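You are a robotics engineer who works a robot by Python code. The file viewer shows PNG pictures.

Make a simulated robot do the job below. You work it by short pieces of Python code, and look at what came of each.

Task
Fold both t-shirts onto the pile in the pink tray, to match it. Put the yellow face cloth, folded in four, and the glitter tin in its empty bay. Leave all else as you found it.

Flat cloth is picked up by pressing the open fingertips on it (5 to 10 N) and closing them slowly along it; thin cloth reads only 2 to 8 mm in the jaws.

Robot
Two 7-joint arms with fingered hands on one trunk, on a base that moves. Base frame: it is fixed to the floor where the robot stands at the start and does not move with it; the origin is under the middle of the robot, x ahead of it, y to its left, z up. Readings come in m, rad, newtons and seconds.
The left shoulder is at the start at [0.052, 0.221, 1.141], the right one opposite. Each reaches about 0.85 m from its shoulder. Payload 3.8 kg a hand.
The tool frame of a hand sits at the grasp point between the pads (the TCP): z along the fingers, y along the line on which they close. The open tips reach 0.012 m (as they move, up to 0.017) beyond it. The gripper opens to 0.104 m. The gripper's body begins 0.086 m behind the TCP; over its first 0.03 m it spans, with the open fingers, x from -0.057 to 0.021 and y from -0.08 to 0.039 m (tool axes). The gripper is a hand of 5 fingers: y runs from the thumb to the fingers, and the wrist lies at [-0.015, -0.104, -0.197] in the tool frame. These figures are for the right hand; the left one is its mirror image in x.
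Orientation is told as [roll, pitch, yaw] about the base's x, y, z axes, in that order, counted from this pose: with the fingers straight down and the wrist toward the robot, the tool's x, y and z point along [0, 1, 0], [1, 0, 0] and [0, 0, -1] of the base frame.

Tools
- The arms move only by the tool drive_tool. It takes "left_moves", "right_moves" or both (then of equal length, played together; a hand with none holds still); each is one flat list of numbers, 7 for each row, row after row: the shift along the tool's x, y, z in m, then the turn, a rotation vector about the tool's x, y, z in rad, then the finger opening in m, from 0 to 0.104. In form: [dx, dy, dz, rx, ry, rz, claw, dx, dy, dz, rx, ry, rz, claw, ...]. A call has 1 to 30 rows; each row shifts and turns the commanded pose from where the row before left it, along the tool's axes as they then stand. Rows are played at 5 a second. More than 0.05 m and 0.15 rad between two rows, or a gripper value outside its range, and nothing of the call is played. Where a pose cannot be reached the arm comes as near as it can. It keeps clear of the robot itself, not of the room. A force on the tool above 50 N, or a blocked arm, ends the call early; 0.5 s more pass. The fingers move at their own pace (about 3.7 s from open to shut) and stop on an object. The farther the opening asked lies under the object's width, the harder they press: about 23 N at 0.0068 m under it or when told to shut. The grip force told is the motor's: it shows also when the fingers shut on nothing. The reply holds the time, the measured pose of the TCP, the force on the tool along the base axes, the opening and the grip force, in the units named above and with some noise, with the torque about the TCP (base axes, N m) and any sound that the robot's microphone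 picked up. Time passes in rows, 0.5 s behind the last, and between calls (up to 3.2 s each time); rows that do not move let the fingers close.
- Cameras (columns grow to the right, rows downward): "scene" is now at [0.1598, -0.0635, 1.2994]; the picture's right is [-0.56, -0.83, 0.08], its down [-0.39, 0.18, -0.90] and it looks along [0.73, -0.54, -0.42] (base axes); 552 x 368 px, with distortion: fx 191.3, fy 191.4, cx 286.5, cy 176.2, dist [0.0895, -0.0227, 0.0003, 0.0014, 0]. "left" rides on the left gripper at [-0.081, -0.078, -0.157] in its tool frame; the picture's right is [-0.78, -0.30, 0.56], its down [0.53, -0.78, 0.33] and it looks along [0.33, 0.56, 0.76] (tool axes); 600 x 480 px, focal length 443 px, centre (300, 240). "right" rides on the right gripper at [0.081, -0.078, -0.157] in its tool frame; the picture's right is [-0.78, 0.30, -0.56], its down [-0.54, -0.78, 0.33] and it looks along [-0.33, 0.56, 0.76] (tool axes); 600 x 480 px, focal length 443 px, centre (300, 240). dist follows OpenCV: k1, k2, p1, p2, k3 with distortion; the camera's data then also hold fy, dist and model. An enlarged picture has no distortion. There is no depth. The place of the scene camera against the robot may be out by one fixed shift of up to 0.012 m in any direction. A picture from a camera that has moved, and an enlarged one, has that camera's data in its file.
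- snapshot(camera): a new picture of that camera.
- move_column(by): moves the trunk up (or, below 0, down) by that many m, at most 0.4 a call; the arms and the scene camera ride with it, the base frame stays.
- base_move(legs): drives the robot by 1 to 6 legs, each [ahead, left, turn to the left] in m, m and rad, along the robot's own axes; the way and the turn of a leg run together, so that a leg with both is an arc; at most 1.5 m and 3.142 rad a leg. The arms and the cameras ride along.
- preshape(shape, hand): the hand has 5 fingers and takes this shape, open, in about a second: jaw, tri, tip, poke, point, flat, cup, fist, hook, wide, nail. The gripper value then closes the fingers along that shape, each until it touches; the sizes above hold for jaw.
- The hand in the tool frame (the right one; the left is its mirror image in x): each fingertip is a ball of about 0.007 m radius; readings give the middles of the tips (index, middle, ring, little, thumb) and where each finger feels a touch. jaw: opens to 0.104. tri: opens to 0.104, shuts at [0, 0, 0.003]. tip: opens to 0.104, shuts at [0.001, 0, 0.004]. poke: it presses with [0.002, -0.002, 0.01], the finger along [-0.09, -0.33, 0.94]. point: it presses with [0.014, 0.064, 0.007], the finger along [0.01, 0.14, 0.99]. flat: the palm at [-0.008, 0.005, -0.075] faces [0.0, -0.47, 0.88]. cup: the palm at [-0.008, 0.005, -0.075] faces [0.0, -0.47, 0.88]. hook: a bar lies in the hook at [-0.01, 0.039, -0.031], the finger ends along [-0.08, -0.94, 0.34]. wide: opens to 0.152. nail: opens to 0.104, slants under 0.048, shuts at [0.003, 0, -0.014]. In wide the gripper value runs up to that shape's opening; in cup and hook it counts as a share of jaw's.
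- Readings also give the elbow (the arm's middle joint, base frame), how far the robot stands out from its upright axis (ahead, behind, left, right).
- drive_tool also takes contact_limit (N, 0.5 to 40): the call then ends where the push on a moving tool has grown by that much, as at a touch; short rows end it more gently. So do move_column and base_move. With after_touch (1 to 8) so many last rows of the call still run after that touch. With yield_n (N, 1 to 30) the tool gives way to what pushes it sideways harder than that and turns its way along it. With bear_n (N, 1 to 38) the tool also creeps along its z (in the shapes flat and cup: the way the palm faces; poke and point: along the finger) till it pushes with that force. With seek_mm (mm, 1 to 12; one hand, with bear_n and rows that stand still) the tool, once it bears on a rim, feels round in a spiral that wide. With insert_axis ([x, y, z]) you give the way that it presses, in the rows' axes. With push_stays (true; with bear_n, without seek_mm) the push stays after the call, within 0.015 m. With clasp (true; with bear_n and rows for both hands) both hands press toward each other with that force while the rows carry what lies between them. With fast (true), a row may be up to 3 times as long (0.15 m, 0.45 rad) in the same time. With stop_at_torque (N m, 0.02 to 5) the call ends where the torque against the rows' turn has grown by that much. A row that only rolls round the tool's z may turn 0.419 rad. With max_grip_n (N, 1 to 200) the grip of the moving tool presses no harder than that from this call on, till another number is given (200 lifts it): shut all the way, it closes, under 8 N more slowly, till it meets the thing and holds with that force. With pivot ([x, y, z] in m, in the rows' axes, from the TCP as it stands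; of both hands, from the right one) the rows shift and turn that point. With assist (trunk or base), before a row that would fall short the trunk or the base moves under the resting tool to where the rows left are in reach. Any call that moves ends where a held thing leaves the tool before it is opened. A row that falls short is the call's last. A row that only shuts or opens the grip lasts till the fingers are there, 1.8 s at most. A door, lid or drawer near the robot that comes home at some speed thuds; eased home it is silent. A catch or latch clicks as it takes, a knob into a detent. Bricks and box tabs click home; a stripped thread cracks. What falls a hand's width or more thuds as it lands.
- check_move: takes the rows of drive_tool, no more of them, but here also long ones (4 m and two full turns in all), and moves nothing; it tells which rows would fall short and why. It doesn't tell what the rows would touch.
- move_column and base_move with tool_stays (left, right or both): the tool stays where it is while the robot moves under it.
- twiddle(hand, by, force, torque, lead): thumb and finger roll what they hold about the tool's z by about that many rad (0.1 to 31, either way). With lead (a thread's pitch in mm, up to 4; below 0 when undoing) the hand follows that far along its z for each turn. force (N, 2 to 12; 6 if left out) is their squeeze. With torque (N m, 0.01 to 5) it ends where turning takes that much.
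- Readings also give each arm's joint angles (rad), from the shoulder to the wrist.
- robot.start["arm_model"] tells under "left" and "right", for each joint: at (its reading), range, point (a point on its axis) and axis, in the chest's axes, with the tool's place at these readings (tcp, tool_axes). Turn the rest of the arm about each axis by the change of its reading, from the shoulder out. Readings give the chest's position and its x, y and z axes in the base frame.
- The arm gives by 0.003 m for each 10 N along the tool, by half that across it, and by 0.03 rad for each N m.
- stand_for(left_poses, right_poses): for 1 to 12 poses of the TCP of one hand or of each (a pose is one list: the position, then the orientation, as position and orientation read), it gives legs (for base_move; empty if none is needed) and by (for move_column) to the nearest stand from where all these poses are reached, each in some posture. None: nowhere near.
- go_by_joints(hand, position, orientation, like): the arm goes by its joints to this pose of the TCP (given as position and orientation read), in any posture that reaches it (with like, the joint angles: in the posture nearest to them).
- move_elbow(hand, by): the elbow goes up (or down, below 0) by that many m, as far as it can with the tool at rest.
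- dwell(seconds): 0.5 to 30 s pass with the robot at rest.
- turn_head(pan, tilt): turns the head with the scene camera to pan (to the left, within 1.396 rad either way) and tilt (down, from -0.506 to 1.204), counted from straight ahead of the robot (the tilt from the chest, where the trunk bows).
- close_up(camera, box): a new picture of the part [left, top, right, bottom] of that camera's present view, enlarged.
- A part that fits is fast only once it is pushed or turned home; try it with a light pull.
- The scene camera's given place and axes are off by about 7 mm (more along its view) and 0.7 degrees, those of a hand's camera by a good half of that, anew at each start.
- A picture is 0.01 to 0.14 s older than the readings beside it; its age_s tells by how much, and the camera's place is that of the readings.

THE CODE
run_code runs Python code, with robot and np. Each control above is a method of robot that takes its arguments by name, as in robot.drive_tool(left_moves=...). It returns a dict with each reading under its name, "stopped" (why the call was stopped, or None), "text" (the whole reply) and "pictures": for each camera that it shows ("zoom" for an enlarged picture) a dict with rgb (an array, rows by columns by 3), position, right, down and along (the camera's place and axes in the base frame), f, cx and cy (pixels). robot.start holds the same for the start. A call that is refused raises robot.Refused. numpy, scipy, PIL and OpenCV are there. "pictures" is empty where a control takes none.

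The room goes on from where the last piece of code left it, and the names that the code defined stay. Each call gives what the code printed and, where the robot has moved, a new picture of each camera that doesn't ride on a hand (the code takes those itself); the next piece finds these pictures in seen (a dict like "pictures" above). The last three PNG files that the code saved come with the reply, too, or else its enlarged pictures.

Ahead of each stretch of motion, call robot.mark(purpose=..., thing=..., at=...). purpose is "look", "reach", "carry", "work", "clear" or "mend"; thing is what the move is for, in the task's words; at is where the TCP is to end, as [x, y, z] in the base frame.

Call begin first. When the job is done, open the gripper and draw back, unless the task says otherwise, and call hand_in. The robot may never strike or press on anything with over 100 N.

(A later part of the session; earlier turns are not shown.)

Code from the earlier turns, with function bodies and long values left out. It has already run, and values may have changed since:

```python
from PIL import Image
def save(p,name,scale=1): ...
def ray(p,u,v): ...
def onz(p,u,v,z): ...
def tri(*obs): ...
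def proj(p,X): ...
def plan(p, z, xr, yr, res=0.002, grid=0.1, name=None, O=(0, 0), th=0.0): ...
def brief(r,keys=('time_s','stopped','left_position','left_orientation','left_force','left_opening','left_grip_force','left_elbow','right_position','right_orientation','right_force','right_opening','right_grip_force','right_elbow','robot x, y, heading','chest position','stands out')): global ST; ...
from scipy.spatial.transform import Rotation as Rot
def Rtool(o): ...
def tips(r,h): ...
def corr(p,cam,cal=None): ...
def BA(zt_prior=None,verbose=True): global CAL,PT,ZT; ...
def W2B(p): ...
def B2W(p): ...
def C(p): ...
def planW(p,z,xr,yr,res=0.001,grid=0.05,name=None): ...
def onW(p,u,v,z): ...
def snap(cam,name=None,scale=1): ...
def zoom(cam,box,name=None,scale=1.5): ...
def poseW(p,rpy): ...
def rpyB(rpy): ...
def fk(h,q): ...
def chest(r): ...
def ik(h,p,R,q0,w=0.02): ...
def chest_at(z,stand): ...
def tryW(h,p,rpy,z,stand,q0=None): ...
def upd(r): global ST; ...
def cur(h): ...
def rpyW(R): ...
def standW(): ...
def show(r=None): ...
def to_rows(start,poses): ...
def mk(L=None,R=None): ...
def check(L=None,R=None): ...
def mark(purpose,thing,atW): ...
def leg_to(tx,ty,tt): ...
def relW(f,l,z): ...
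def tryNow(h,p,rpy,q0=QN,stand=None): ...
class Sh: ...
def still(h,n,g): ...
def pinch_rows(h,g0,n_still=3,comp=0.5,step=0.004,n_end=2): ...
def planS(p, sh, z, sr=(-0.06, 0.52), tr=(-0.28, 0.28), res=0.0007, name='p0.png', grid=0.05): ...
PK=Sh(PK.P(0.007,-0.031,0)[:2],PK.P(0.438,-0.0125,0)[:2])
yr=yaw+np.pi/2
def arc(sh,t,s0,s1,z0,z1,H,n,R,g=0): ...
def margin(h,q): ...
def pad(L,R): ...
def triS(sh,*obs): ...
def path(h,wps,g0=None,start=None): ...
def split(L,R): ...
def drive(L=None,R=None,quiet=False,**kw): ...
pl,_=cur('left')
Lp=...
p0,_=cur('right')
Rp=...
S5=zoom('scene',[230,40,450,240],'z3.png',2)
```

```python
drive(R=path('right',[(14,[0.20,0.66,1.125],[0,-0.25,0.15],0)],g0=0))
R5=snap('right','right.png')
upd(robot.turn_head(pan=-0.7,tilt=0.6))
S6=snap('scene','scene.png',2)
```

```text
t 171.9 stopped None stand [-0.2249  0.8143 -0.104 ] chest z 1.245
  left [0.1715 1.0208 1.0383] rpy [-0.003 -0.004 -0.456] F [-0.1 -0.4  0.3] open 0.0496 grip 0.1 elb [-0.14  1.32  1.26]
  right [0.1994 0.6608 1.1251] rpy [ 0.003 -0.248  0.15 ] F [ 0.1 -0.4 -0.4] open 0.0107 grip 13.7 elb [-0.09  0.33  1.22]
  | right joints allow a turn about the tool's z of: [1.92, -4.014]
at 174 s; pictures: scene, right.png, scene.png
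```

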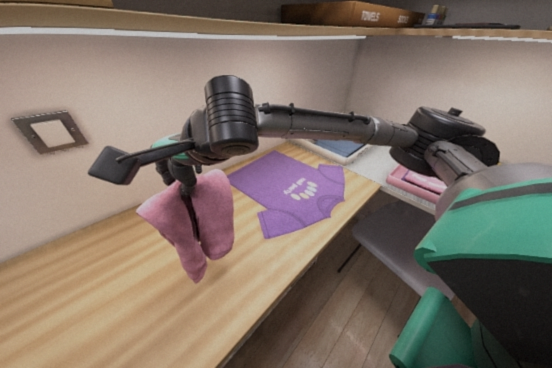

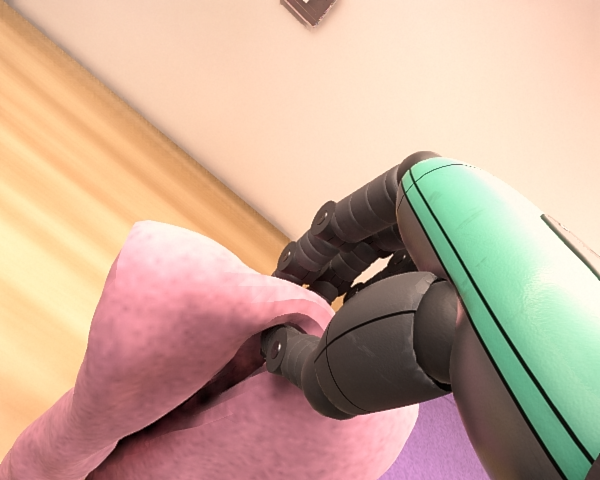

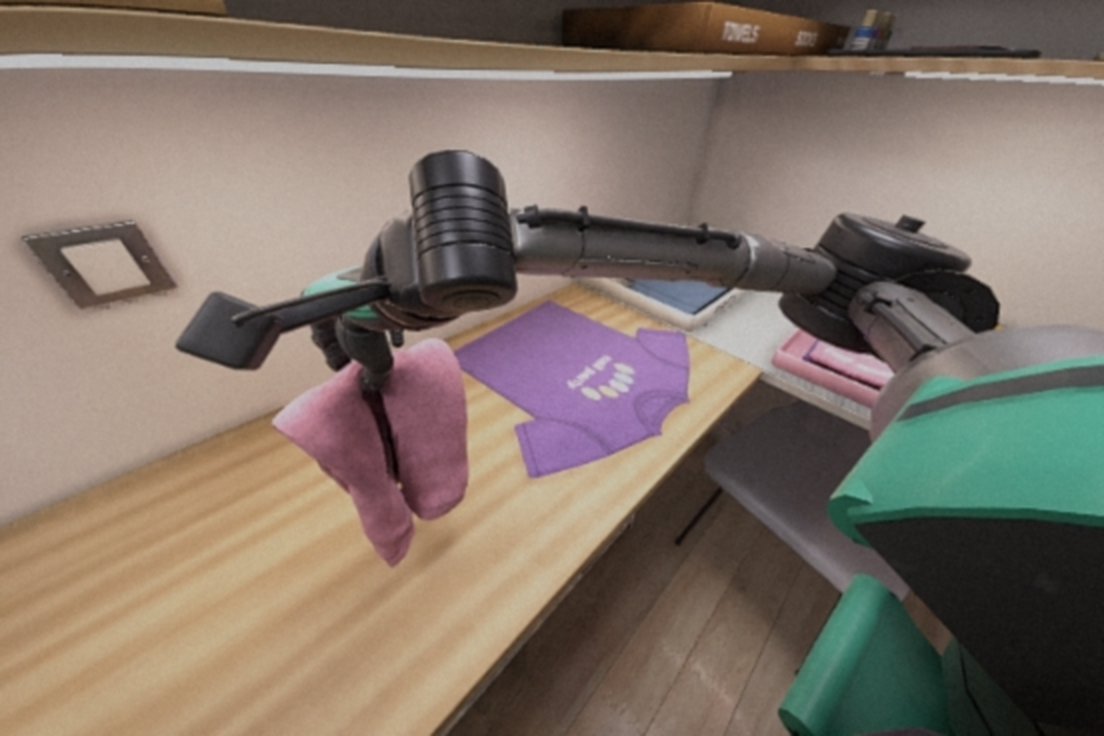

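```python
mark('mend','pink t-shirt, lay it print up for a two-handed grip',[0.15,0.78,0.905])
upd(robot.turn_head(pan=0.0,tilt=0.85))
y0=-0.08
Rp=path('right',[(7,[0.375,0.765,1.122],[0,-0.45,y0],0),(2,[0.372,0.766,1.10],None,0),(4,[0.315,0.77,1.04],None,0),(4,[0.24,0.776,0.975],None,0),(4,[0.175,0.781,0.925],None,0),(3,[0.145,0.784,0.908],[0,-0.4,y0],0)],g0=0)
drive(R=Rp)
R5=snap('right','right.png')
S5=zoom('scene',[210,110,390,230],'z3.png',2)
```

```text
t 180.4 stopped None stand [-0.225   0.8143 -0.104 ] chest z 1.2459
  left [0.1713 1.0208 1.0384] rpy [-0.003 -0.004 -0.456] F [-0.1 -0.4  0.1] open 0.0496 grip 0.1 elb [-0.14  1.32  1.26]
  right [0.1455 0.7845 0.9078] rpy [ 0.003 -0.405 -0.084] F [ 1.  -0.4  1.2] open 0.0092 grip 14.2 elb [-0.02  0.46  1.09]
  | right joints allow a turn about the tool's z of: [1.222, -1.92]
at 180 s; pictures: scene, right.png, z3.png
```

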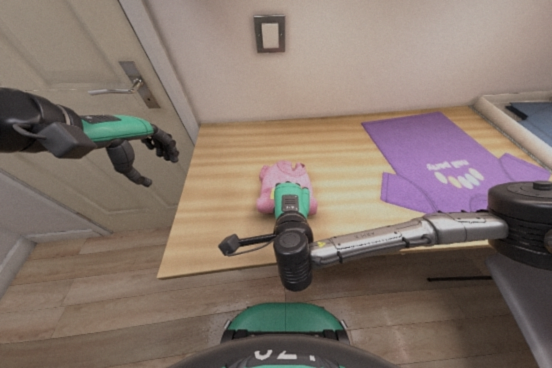

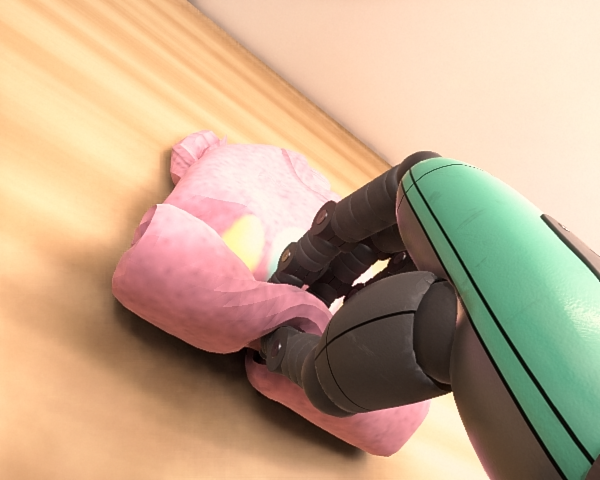

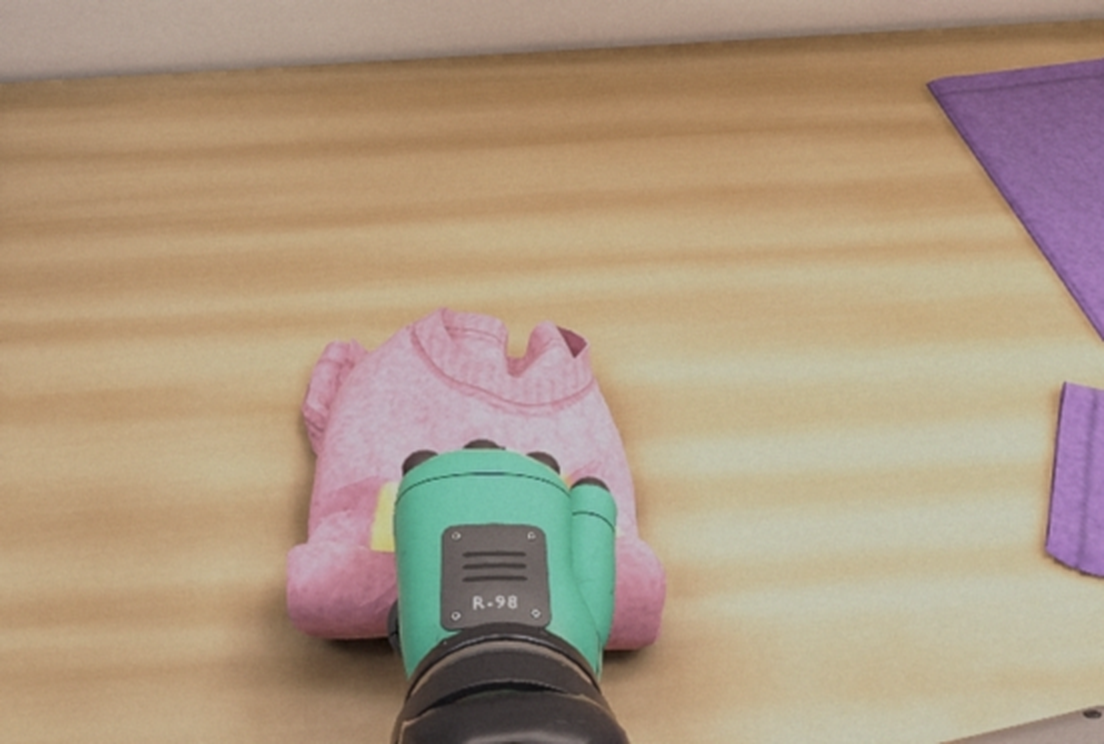

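```python
mark('clear','pink t-shirt',[0.14,0.62,1.0])
Rp=path('right',[(4,[0.125,0.786,0.91],[0,-0.3,y0],0.03),(3,[0.095,0.788,0.925],[0,-0.2,y0],0.04),(3,[0.085,0.77,0.97],[0,-0.1,y0+0.15],0.045),(5,[0.13,0.62,1.02],[0,0,y0+0.6],0.045)],g0=0.008)
drive(R=Rp)
R5=snap('right','right.png')
S5=zoom('scene',[225,135,345,235],'z3.png',2)
planW(S5,0.89,(0.05,0.42),(0.6,0.98),0.0005,name='p0.png')
```

```text
t 183.1 stopped None stand [-0.225   0.8143 -0.104 ] chest z 1.2459
  left [0.1714 1.0207 1.0384] rpy [-0.003 -0.004 -0.456] F [ 0.2 -0.5  0.6] open 0.0496 grip 0.2 elb [-0.14  1.32  1.26]
  right [0.0891 0.7568 0.9782] rpy [-0.005 -0.082  0.133] F [0.2 0.2 0. ] open 0.044 grip 0.0 elb [-0.03  0.4   1.13]
  | right hand out of reach, approached as far as the arm can: row 11 (row 11: joint 4 at its end (1 is at the shoulder); short by 0.008 m and 0.035 rad) | right joints allow a turn about the tool's z of: [1.222, 0.0]
at 183 s; pictures: scene, right.png, z3.png, p0.png
```

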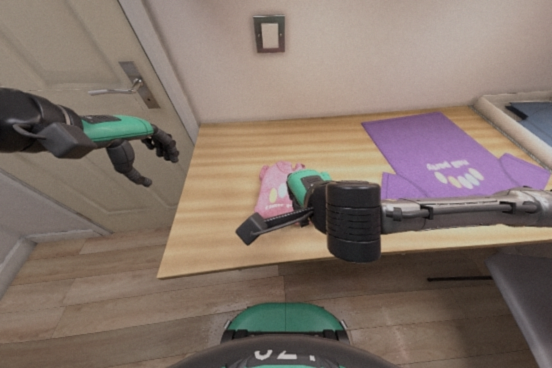

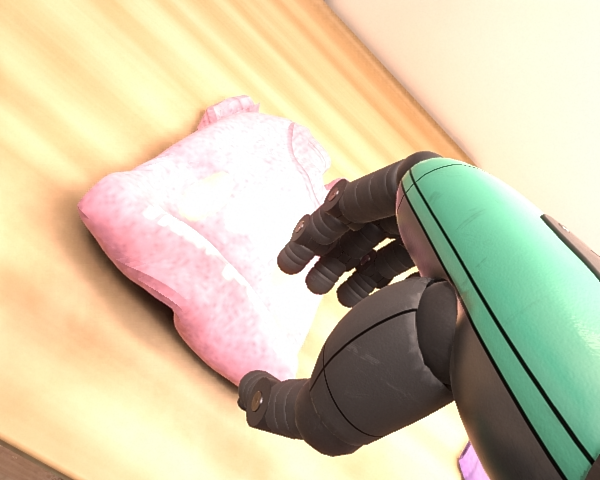

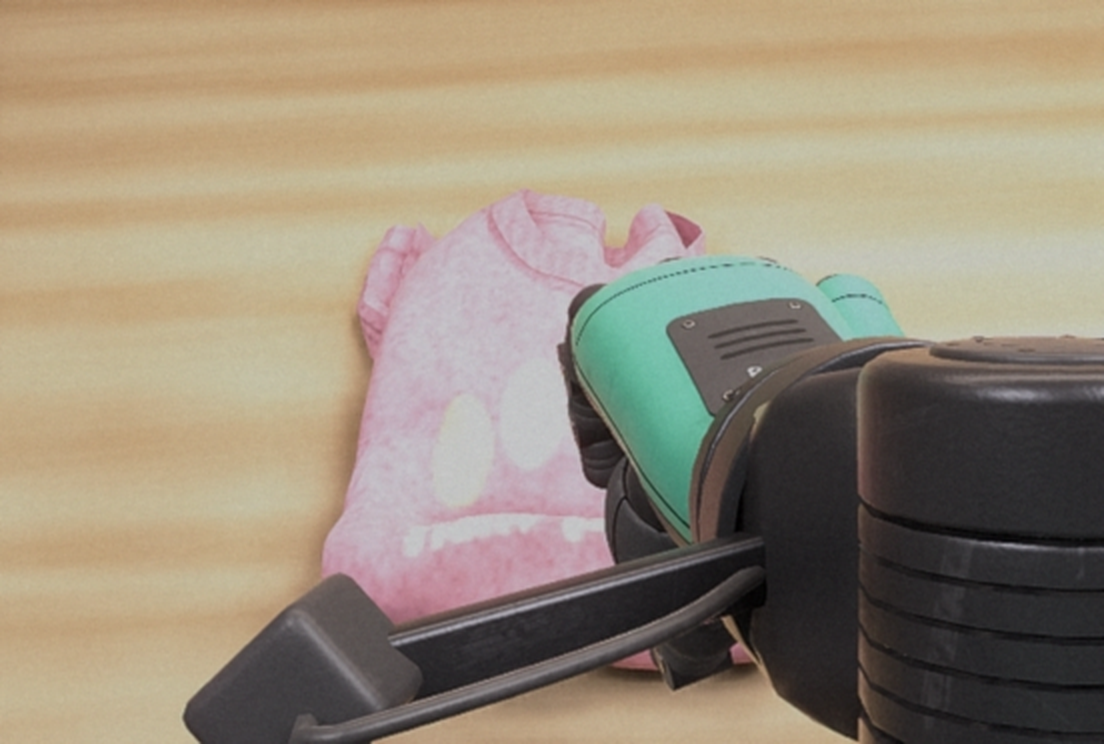

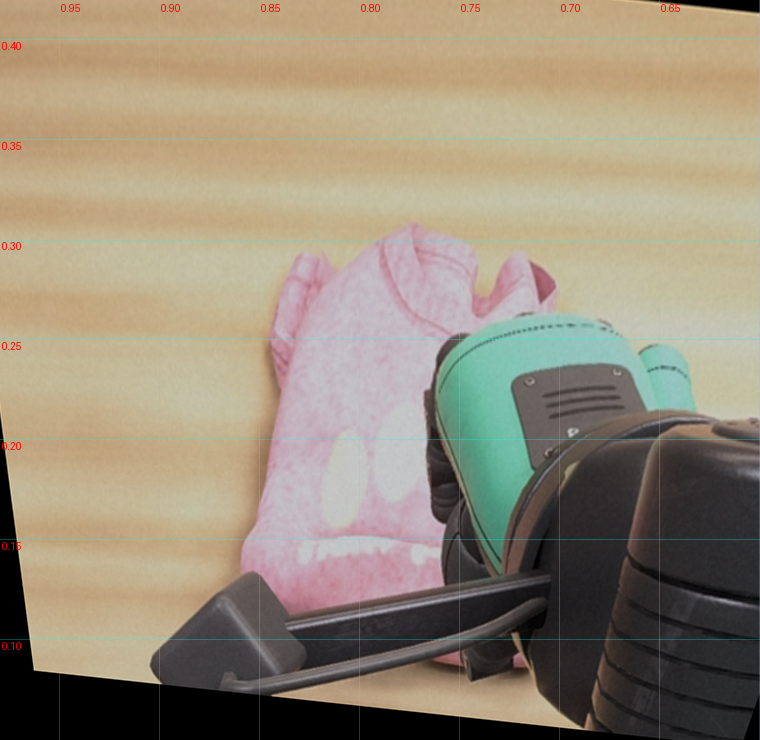

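```python
mark('reach','pink t-shirt, fold corners',[0.12,0.66,0.98])
upd(robot.base_move(legs=[leg_to(-0.315,0.79,-0.08)])); show()
drive(R=path('right',[(8,[0.12,0.60,1.0],[0,0,0.7],0.045)]),L=path('left',[(8,[0.13,0.96,1.0],[0,0,-0.8],0.045)]))
R5=snap('right','right.png');L5=snap('left','left.png')
S5=zoom('scene',[225,120,345,220],'z3.png',2)
planW(S5,0.89,(0.03,0.40),(0.6,0.98),0.0005,name='p0.png')
```

```text
t 184.9 stopped None stand [-0.3158  0.7919 -0.078 ] chest z 1.2458
  left [0.0776 1.0067 1.0381] rpy [-0.004 -0.003 -0.431] F [ 0.2 -0.3  0. ] open 0.0496 grip 0.0 elb [-0.24  1.3   1.26]
  right [0.0014 0.7417 0.9778] rpy [-0.004 -0.08   0.157] F [ 0.5 -0.   0.2] open 0.044 grip 0.1 elb [-0.11  0.38  1.13]
t 187.5 stopped None stand [-0.3156  0.792  -0.078 ] chest z 1.2458
  left [0.1291 0.96   1.0003] rpy [ 0.     0.002 -0.796] F [ 0.2 -0.5  0.2] open 0.0455 grip 0.0 elb [-0.16  1.28  1.2 ]
  right [0.1195 0.5995 1.0001] rpy [ 0.002 -0.005  0.702] F [ 0.2 -0.2 -0.1] open 0.0444 grip 0.1 elb [-0.2  0.3  1.2]
  | left joints allow a turn about the tool's z of: [3.142, -2.618] | right joints allow a turn about the tool's z of: [2.618, -3.142]
at 188 s; pictures: scene, left.png, z3.png, p0.png
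```

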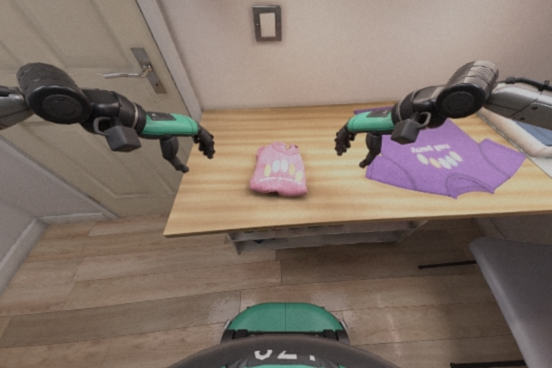

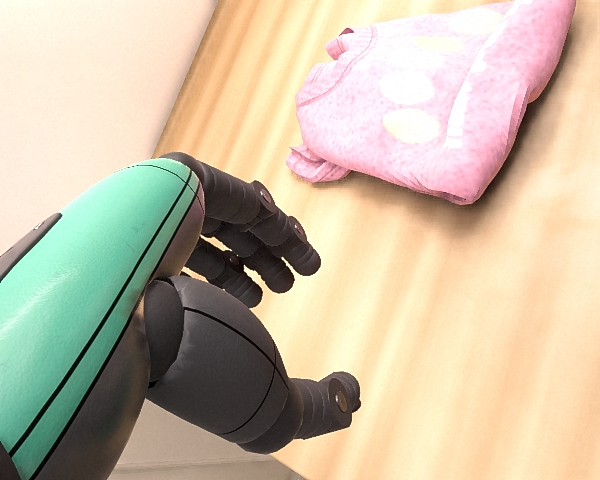

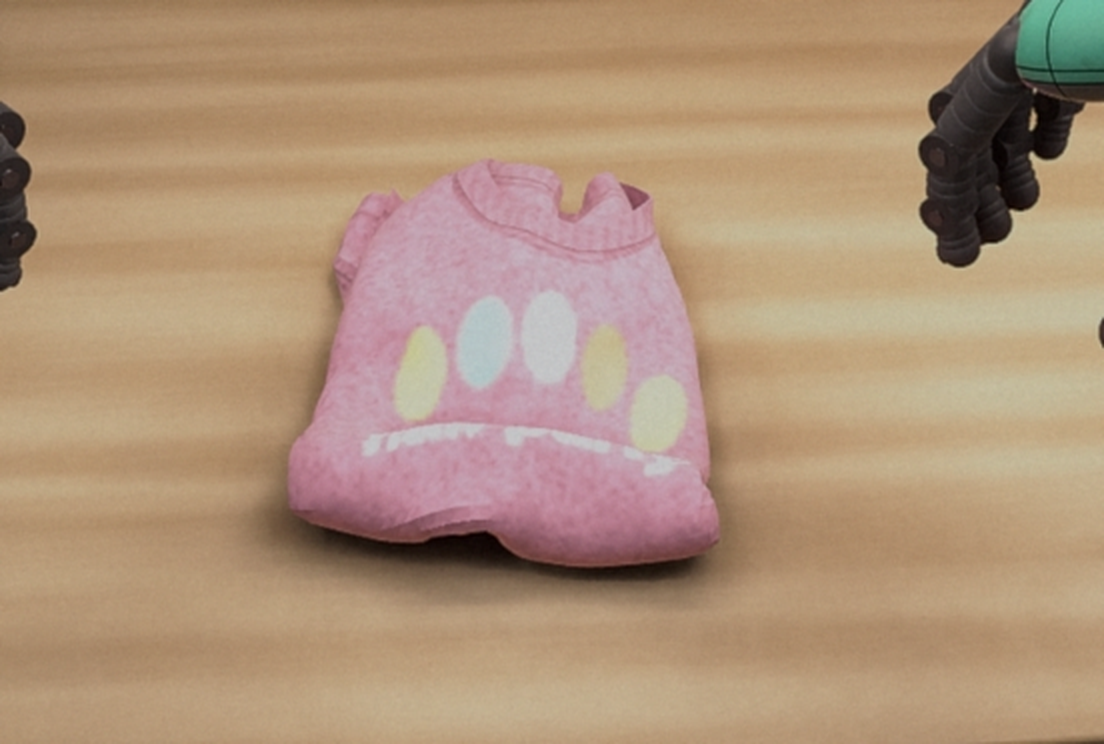

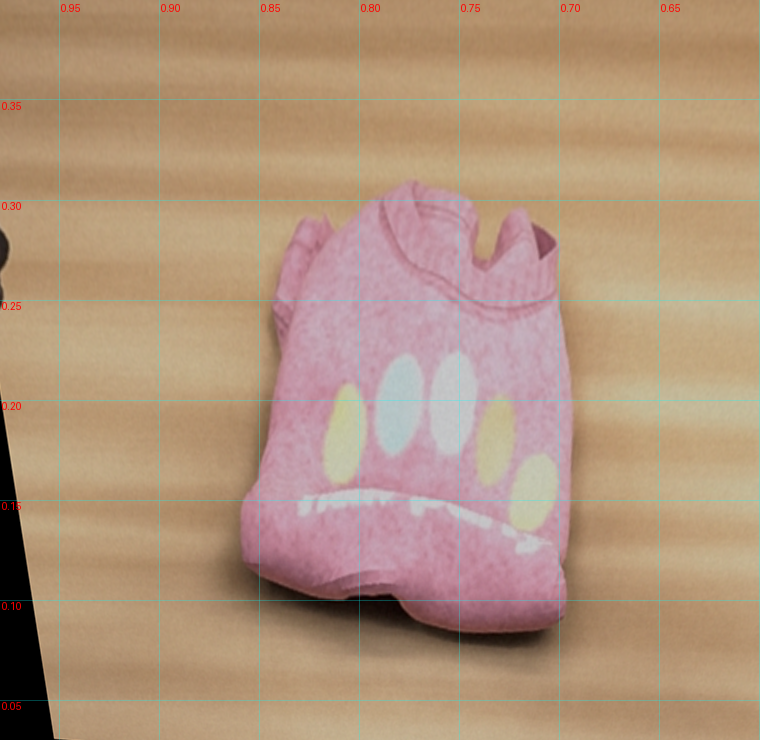

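```python
ZL=zoom('left',[270,0,600,230],'z1.png',1.8)
def triW(*obs):
    X,e=tri(*[(C(p),u,v) for p,u,v in obs]); return B2W(X),np.round(e,4)
print('oval1',triW((S5,420/2,373/2),(L5,411,124)))
print('oval2',triW((S5,485/2,342/2),(L5,406,88)))
print('text L',triW((S5,370/2,447/2),(L5,452,146)))
print('corner L',triW((S5,296/2,510/2),(L5,472,203)))
print('notch',triW((S5,490/2,530/2),(L5,528,95)))
print('collar tip R',triW((S5,652/2,197/2),(L5,348,27)))
Image.fromarray(np.asarray(R5['rgb']).astype(np.uint8)).save('right.png')
```

```text
oval1 (array([0.1726, 0.8069, 0.9013]), array([0.0001, 0.0001]))
oval2 (array([0.1828, 0.7802, 0.9063]), array([0.0002, 0.0002]))
text L (array([0.1352, 0.8261, 0.9053]), array([0.0007, 0.0007]))
corner L (array([0.1197, 0.8565, 0.8875]), array([0.0004, 0.0004]))
notch (array([0.1012, 0.7828, 0.8939]), array([0.0006, 0.0006]))
collar tip R (array([0.2728, 0.7013, 0.8933]), array([0.0008, 0.0008]))
at 188 s; pictures: z1.png, right.png
```

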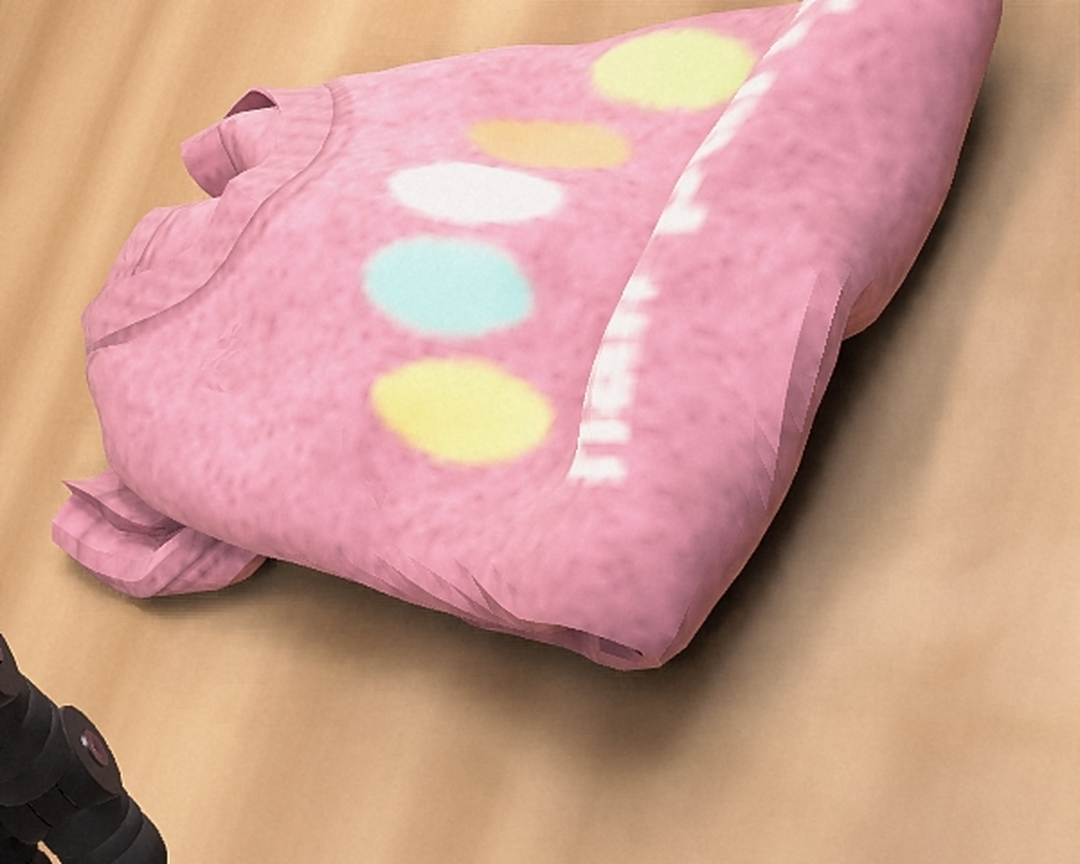

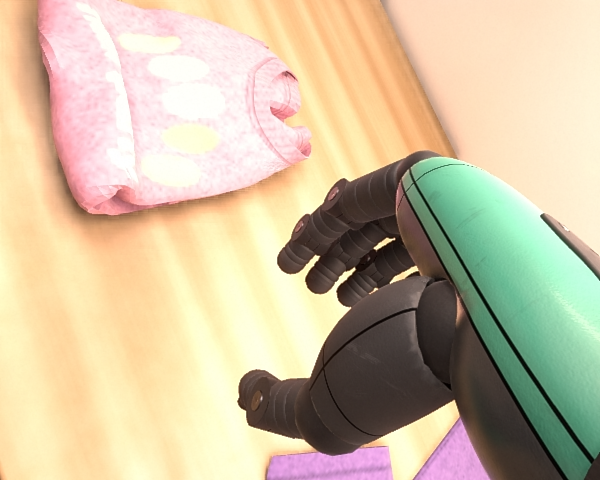

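```python
class Fr:
    def __init__(s,o,yaw): s.o=np.array(o[:2],float); s.yaw=yaw; s.u=np.array([np.cos(yaw),np.sin(yaw)]); s.v=np.array([-np.sin(yaw),np.cos(yaw)])
    def P(s,a,b,z): return np.r_[s.o+a*s.u+b*s.v,z]
    def inv(s,p): d=np.array(p[:2])-s.o; return np.array([d@s.u,d@s.v])
F=Fr([0.100,0.779],-0.19)
gl=F.P(0.018,0.071,0.886); gr=F.P(0.018,-0.071,0.894)
mark('reach','pink t-shirt, fold corners',gr)
Lp=path('left',[(6,gl+[0,0.01,0.055],[0,0,F.yaw-0.6],0.044),(2,gl+[0,0,0.03],None,0.044),(3,gl,None,0.044)])
Rp=path('right',[(6,gr+[0,-0.01,0.055],[0,0,F.yaw+0.6],0.044),(2,gr+[0,0,0.03],None,0.044),(3,gr,None,0.044)])
check(Lp,Rp)
drive(L=Lp,R=Rp)
R5=snap('right','right.png');L5=snap('left','left.png')
S5=zoom('scene',[215,120,355,230],'z3.png',2)
```

```text
every row is in reach
left fingertips at the last pose, as now bent (base frame): [[0.007, 0.796, 0.882], [0.0, 0.812, 0.882], [-0.007, 0.827, 0.885], [-0.012, 0.842, 0.898], [-0.051, 0.777, 0.883]]
right fingertips at the last pose, as now bent (base frame): [[0.091, 0.746, 0.89], [0.108, 0.747, 0.89], [0.125, 0.749, 0.894], [0.138, 0.751, 0.906], [0.1, 0.687, 0.891]]
t 190.2 stopped None stand [-0.3156  0.792  -0.078 ] chest z 1.2453
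  left [0.1307 0.8447 0.8869] rpy [ 0.     0.002 -0.796] F [-0.3 -0.3  1.2] open 0.0437 grip 0.0 elb [-0.1   1.21  1.12]
  right [0.104  0.7066 0.8939] rpy [-0.    -0.002  0.41 ] F [ 0.4 -0.1  0.5] open 0.0444 grip 0.0 elb [-0.13  0.36  1.13]
  | left joints allow a turn about the tool's z of: [3.316, -1.571] | right joints allow a turn about the tool's z of: [2.094, -3.665]
at 191 s; pictures: scene, right.png, left.png, z3.png
```

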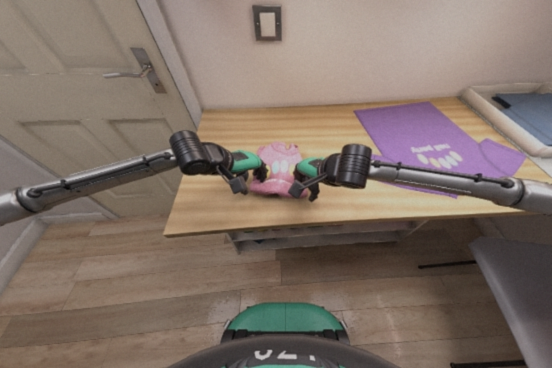

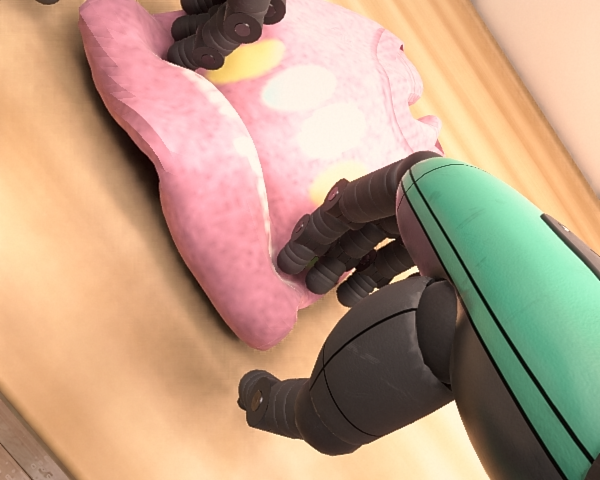

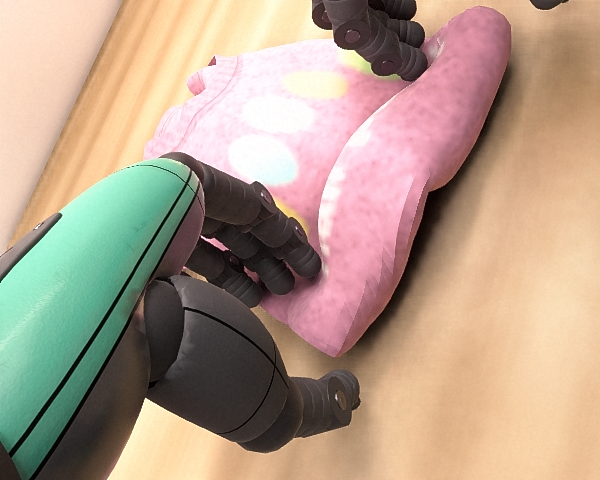

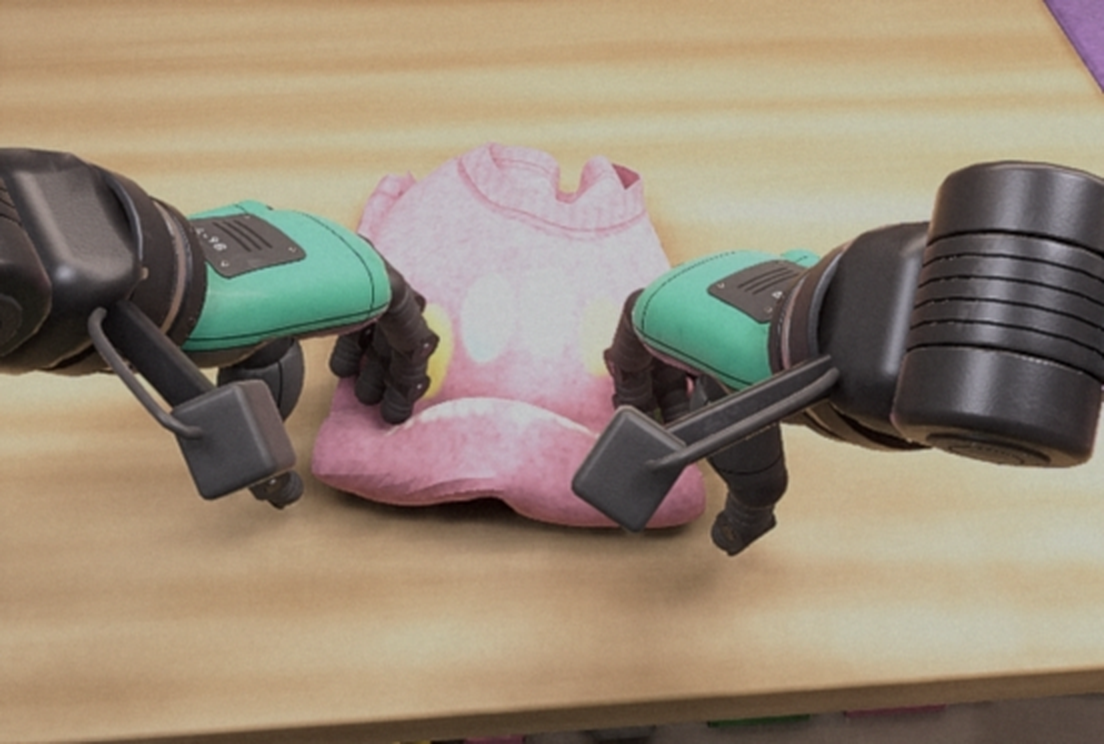

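```python
def pinch_rows(h,g0,n_still=3,comp=0.5,step=0.004,n_end=2,dpitch=0.0,shift=(0,0,0)):
    p,R=cur(h); out=[]; g=g0; ydir=R[:,1].copy(); ydir[2]=0; ydir/=np.linalg.norm(ydir)
    for k in range(1,n_still+1):
        f=min(1,k/2); R1=R@Rot.from_rotvec([dpitch*f,0,0]).as_matrix(); p1=p+np.array(shift)*f
        out.append((p1,R1,g0))
    while g>1e-6:
        g=max(0.0,g-step)
        if g<0.003: g=0.0
        out.append((p1+ydir*comp*(g0-max(g,0.004)),R1,g))
    out+=[out[-1]]*n_end
    return out
mark('work','pink t-shirt, pinch the fold corners',gr)
drive(L=pinch_rows('left',0.044,4,comp=0.35,dpitch=-0.15,shift=(0,0,-0.003),n_end=3),R=pinch_rows('right',0.044,4,comp=0.35,dpitch=-0.15,shift=(0,0.004,-0.003),n_end=3),bear_n=5,max_grip_n=14)
for h in('left','right'): print(ST[h+'_fingertips'],F.inv(cur(h)[0]))
R5=snap('right','right.png');L5=snap('left','left.png')
S5=zoom('scene',[215,120,355,230],'z3.png',2)
```

```text
t 194.9 stopped None stand [-0.3156  0.792  -0.078 ] chest z 1.2452
  left [0.1408 0.8344 0.8792] rpy [ 0.002 -0.159 -0.794] F [-0.7  0.6  5.5] open 0.01 grip 13.3 elb [-0.11  1.22  1.11]
  right [0.1166 0.716  0.8858] rpy [-0.002 -0.154  0.407] F [-0.7 -1.2  4.8] open 0.0133 grip 14.0 elb [-0.15  0.36  1.12]
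  | left_mean force: [-0.89, -0.47, 5.3] | right_mean force: [0.63, -1.23, 5.07] | left joints allow a turn about the tool's z of: [3.316, -2.094] | right joints allow a turn about the tool's z of: [1.396, -0.698]
[[-0.0059, 0.0123, 0.0043], [0.0113, 0.0125, 0.004], [0.0272, 0.0087, 0.0003], [0.0431, 0.0097, -0.0122], [-0.0017, -0.0055, 0.0006]] [0.0296 0.0621]
[[0.0059, 0.0121, 0.0031], [-0.0106, 0.0118, 0.0021], [-0.0283, 0.0085, 0.0003], [-0.0419, 0.01, -0.0121], [0.0017, -0.0056, 0.0002]] [ 0.0282 -0.0588]
at 196 s; pictures: scene, right.png, left.png, z3.png
```

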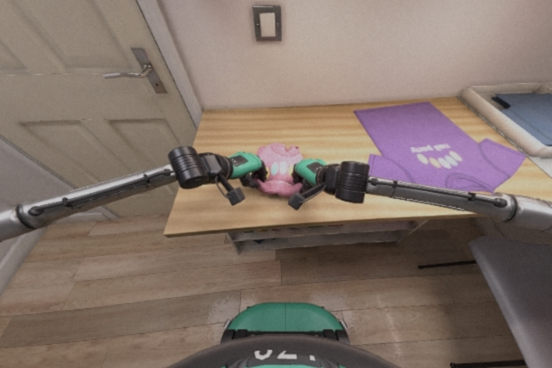

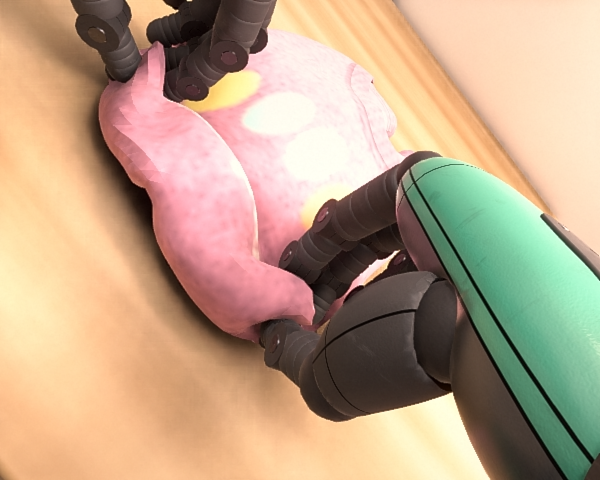

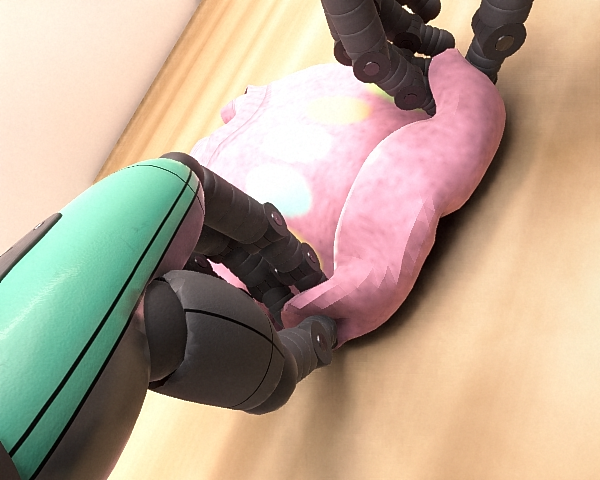

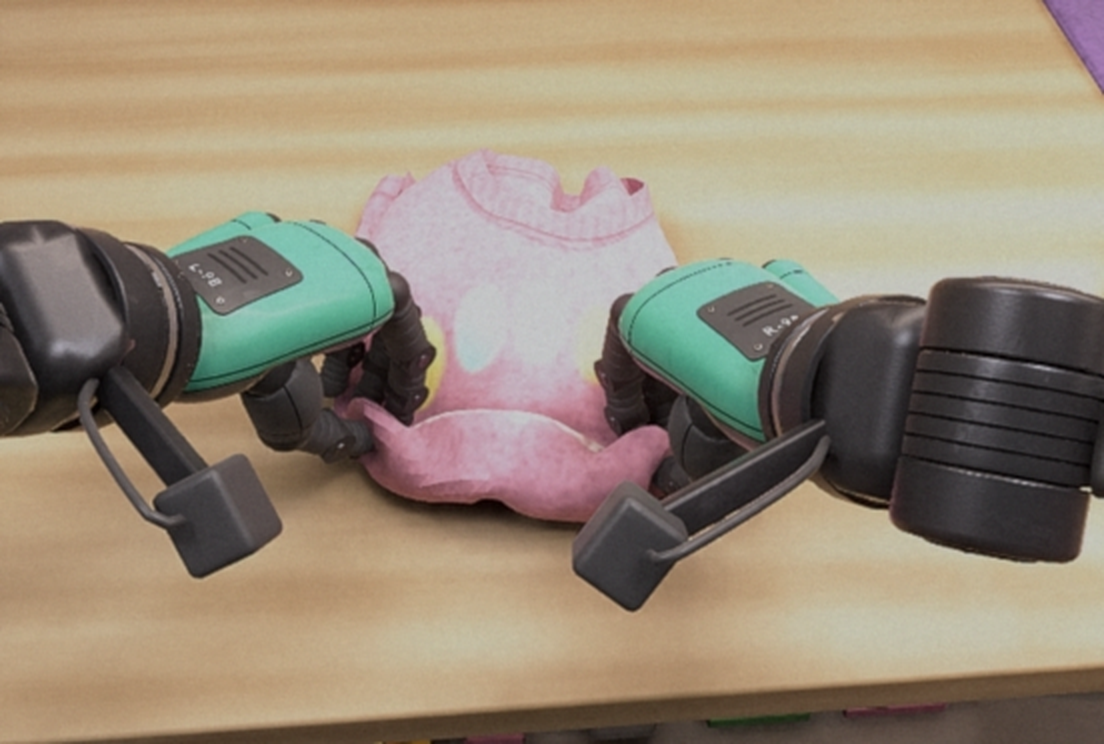

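```python
def pair(h,wps,start=None):
    # wps: (n, centre xy, z, yaw of pair, half gap, alpha, pitch, opening)
    sg=1 if h=='left' else -1; dz=-0.004 if h=='left' else 0.004
    return path(h,[(n,Fr(c,y).P(0,sg*hg,z+dz),[0,pt,y-sg*al],g) for n,c,z,y,hg,al,pt,g in wps],g0=0)
def dpair(wps,**kw): return drive(L=pair('left',wps),R=pair('right',wps),**kw)
mark('carry','pink t-shirt',[-0.123,-0.075,0.93])
c0=F.P(0.029,0.0015,0)[:2]
dpair([(4,c0+[0.008,0],0.925,-0.19,0.064,0.56,-0.2,0),(6,c0+[0.05,0],1.02,-0.15,0.068,0.5,-0.25,0),(7,c0+[0.06,0],1.14,-0.08,0.069,0.47,-0.3,0)])
R5=snap('right','right.png');L5=snap('left','left.png')
S5=zoom('scene',[190,50,390,230],'z3.png',2)
```

```text
t 199.4 stopped None stand [-0.3156  0.792  -0.078 ] chest z 1.2461
  left [0.1959 0.8426 1.1334] rpy [ 0.002 -0.293 -0.552] F [-0.3 -0.3  0.3] open 0.007 grip 13.3 elb [-0.07  1.21  1.18]
  right [0.1854 0.7074 1.1423] rpy [-0.002 -0.297  0.394] F [ 0.3  0.4 -0.2] open 0.0129 grip 13.4 elb [-0.11  0.36  1.21]
  | left joints allow a turn about the tool's z of: [3.491, -2.269] | right joints allow a turn about the tool's z of: [2.269, -3.491]
at 200 s; pictures: scene, right.png, left.png, z3.png
```

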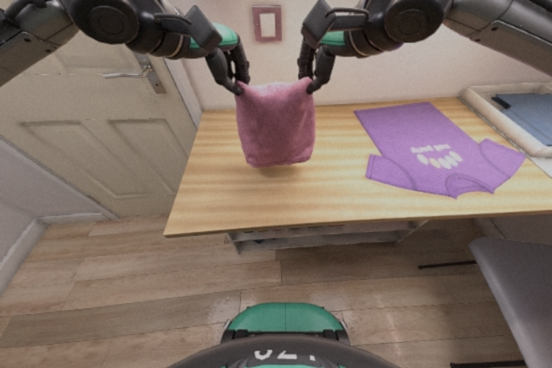

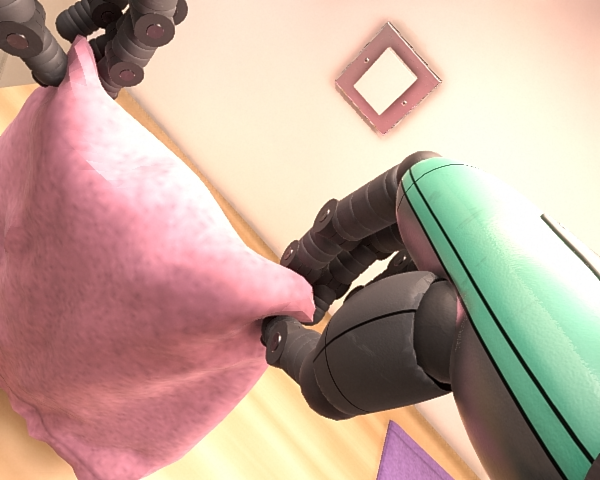

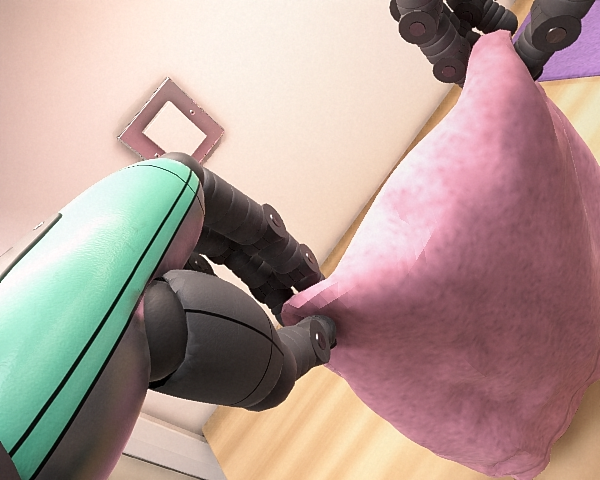

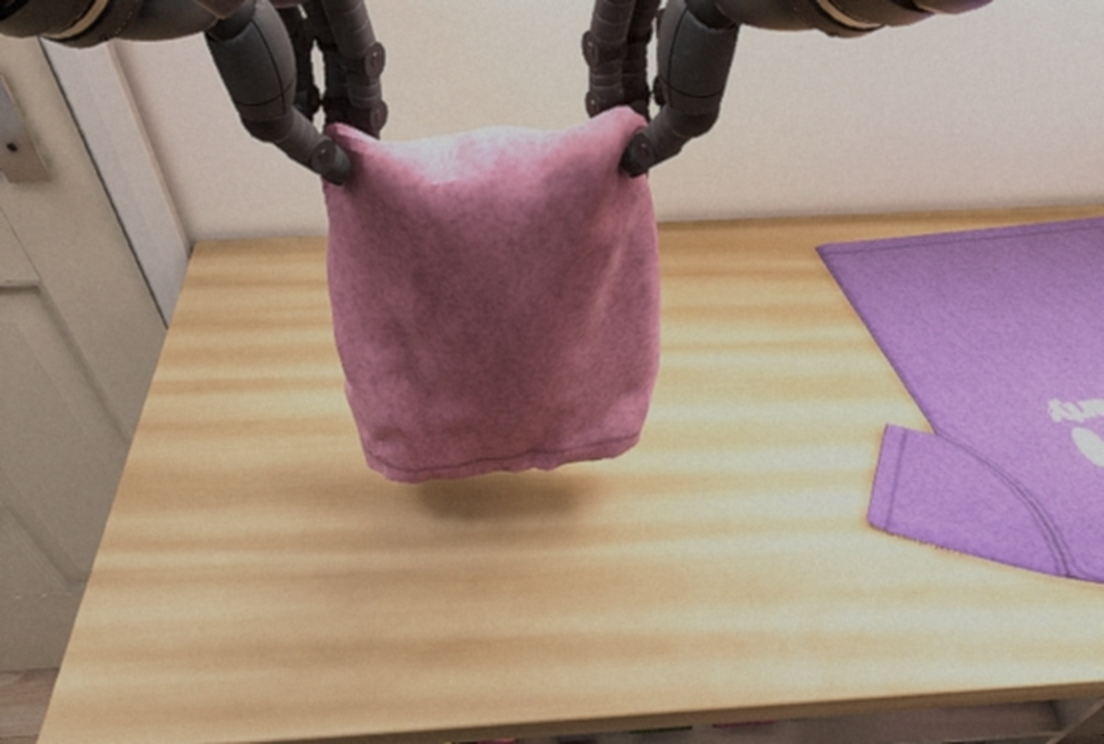

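```python
c1=c0+[0.04,0.06]
dpair([(5,c1,1.17,-0.08,0.073,0.47,-0.3,0)])
def legs_via(pts):
    out=[]; s=standW()
    for tx,ty,tt in pts:
        dth=tt-s[2]; d=np.array([tx-s[0],ty-s[1]]); c,sn=np.cos(s[2]),np.sin(s[2]); loc=np.array([c*d[0]+sn*d[1],-sn*d[0]+c*d[1]])
        if abs(dth)>1e-4:
            V=np.array([[np.sin(dth),-(1-np.cos(dth))],[1-np.cos(dth),np.sin(dth)]])/dth; loc=np.linalg.solve(V,loc)
        out.append([float(loc[0]),float(loc[1]),float(dth)]); s=np.array([tx,ty,tt])
    return out
upd(robot.base_move(legs=legs_via([(-0.325,0.59,-0.82),(-0.265,0.385,-1.56)]))); show()
S7=snap('scene','scene.png',2)
R5=snap('right','right.png');L5=snap('left','left.png')
```

```text
t 203.2 stopped None stand [-0.3156  0.792  -0.078 ] chest z 1.2468
  left [0.1743 0.9078 1.1651] rpy [-0.003 -0.298 -0.55 ] F [-0.1 -1.1 -0.1] open 0.0056 grip 13.7 elb [-0.12  1.26  1.2 ]
  right [0.163  0.7624 1.1736] rpy [-0.003 -0.297  0.394] F [ 0.3  0.5 -0.5] open 0.0129 grip 14.5 elb [-0.08  0.39  1.23]
  | left joints allow a turn about the tool's z of: [3.491, -2.443] | right joints allow a turn about the tool's z of: [2.269, -3.491]
t 208.1 stopped None stand [-0.2646  0.3739 -1.554 ] chest z 1.2468
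  left [-0.0995 -0.0975  1.165 ] rpy [-0.004 -0.297 -2.02 ] F [-0.5 -0.2  0. ] open 0.0056 grip 13.9 elb [0.22 0.24 1.2 ]
  right [-0.2451 -0.1004  1.1738] rpy [-0.003 -0.297 -1.075] F [ 0.4 -0.3 -0.5] open 0.0022 grip 13.4 elb [-0.64  0.1   1.23]
at 209 s; pictures: scene, scene.png, right.png, left.png
```

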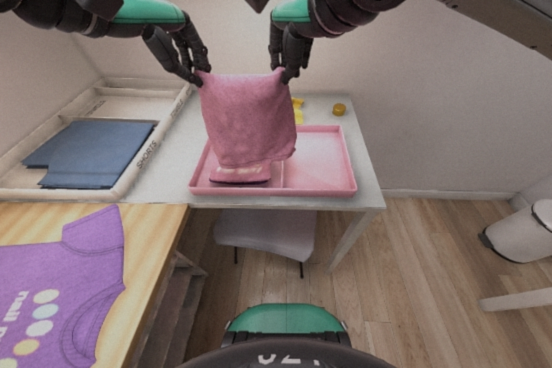

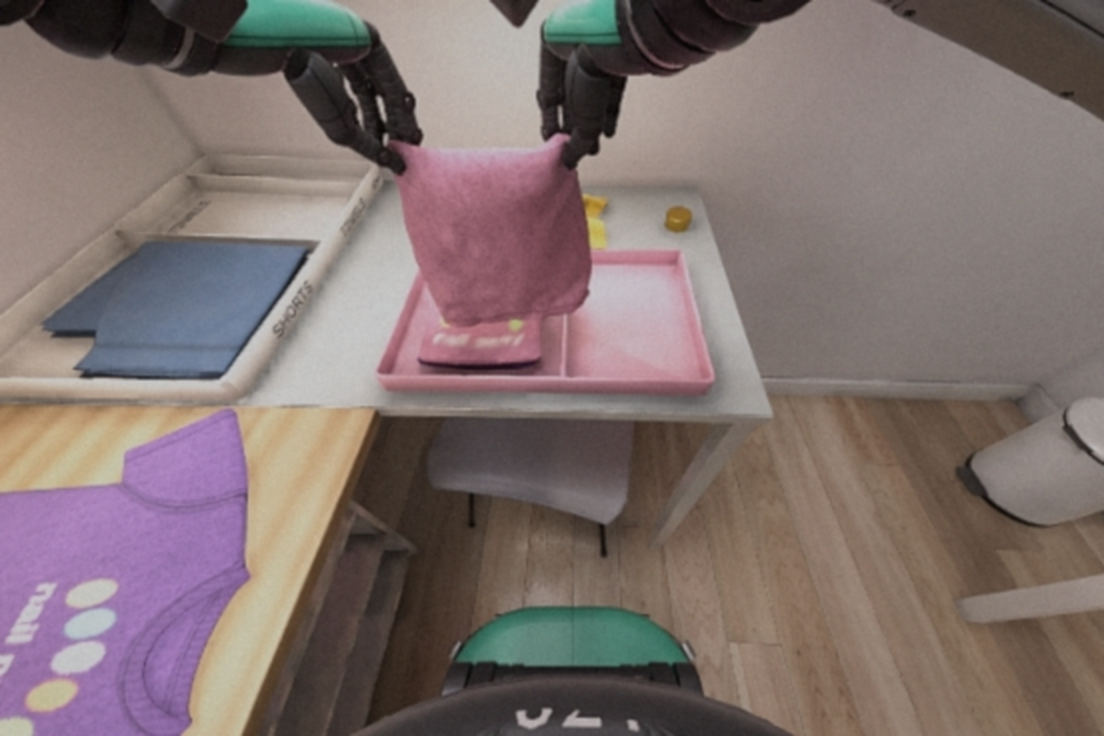

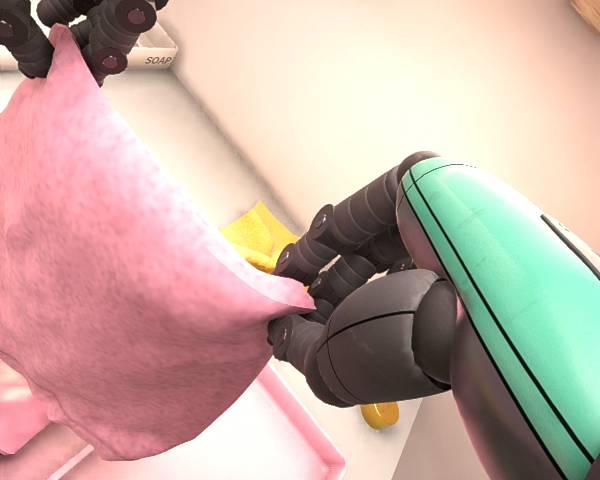

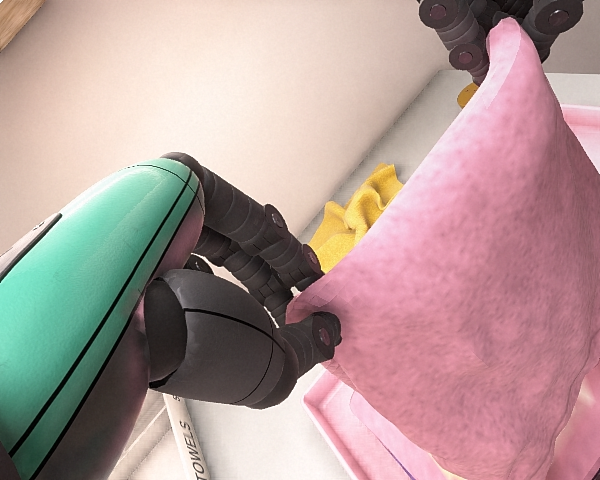

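```python
Z7=zoom('scene',[185,110,320,200],'z1.png',2)
ZR=zoom('right',[0,330,200,480],'z2.png',1.5)
print('pile FL',onW(S7,420/2,360/2,0.893),'FR',onW(S7,541/2,360/2,0.893))
print('tray FL',onW(S7,377/2,374/2,0.91),'FR',onW(S7,714/2,380/2,0.91),'BR',onW(S7,682/2,251/2,0.91),'div',onW(S7,565/2,376/2,0.91))
print('hem R',triW((S7,586/2,301/2),(R5,105,458)))
print('tin',triW((S7,678/2,212/2),(R5,379,402)))
```

```text
pile FL [-0.0359 -0.0732  0.893 ] FR [-0.2106 -0.076   0.893 ]
tray FL [ 0.0058 -0.0362  0.91  ] FR [-0.4468 -0.0339  0.91  ] BR [-0.4468 -0.3093  0.91  ] div [-0.2473 -0.0365  0.91  ]
hem R (array([-0.2606, -0.0773,  1.011 ]), array([0.0128, 0.0128]))
tin (array([-0.4648, -0.4796,  0.8738]), array([0.0076, 0.0076]))
at 211 s; pictures: z1.png, z2.png
```

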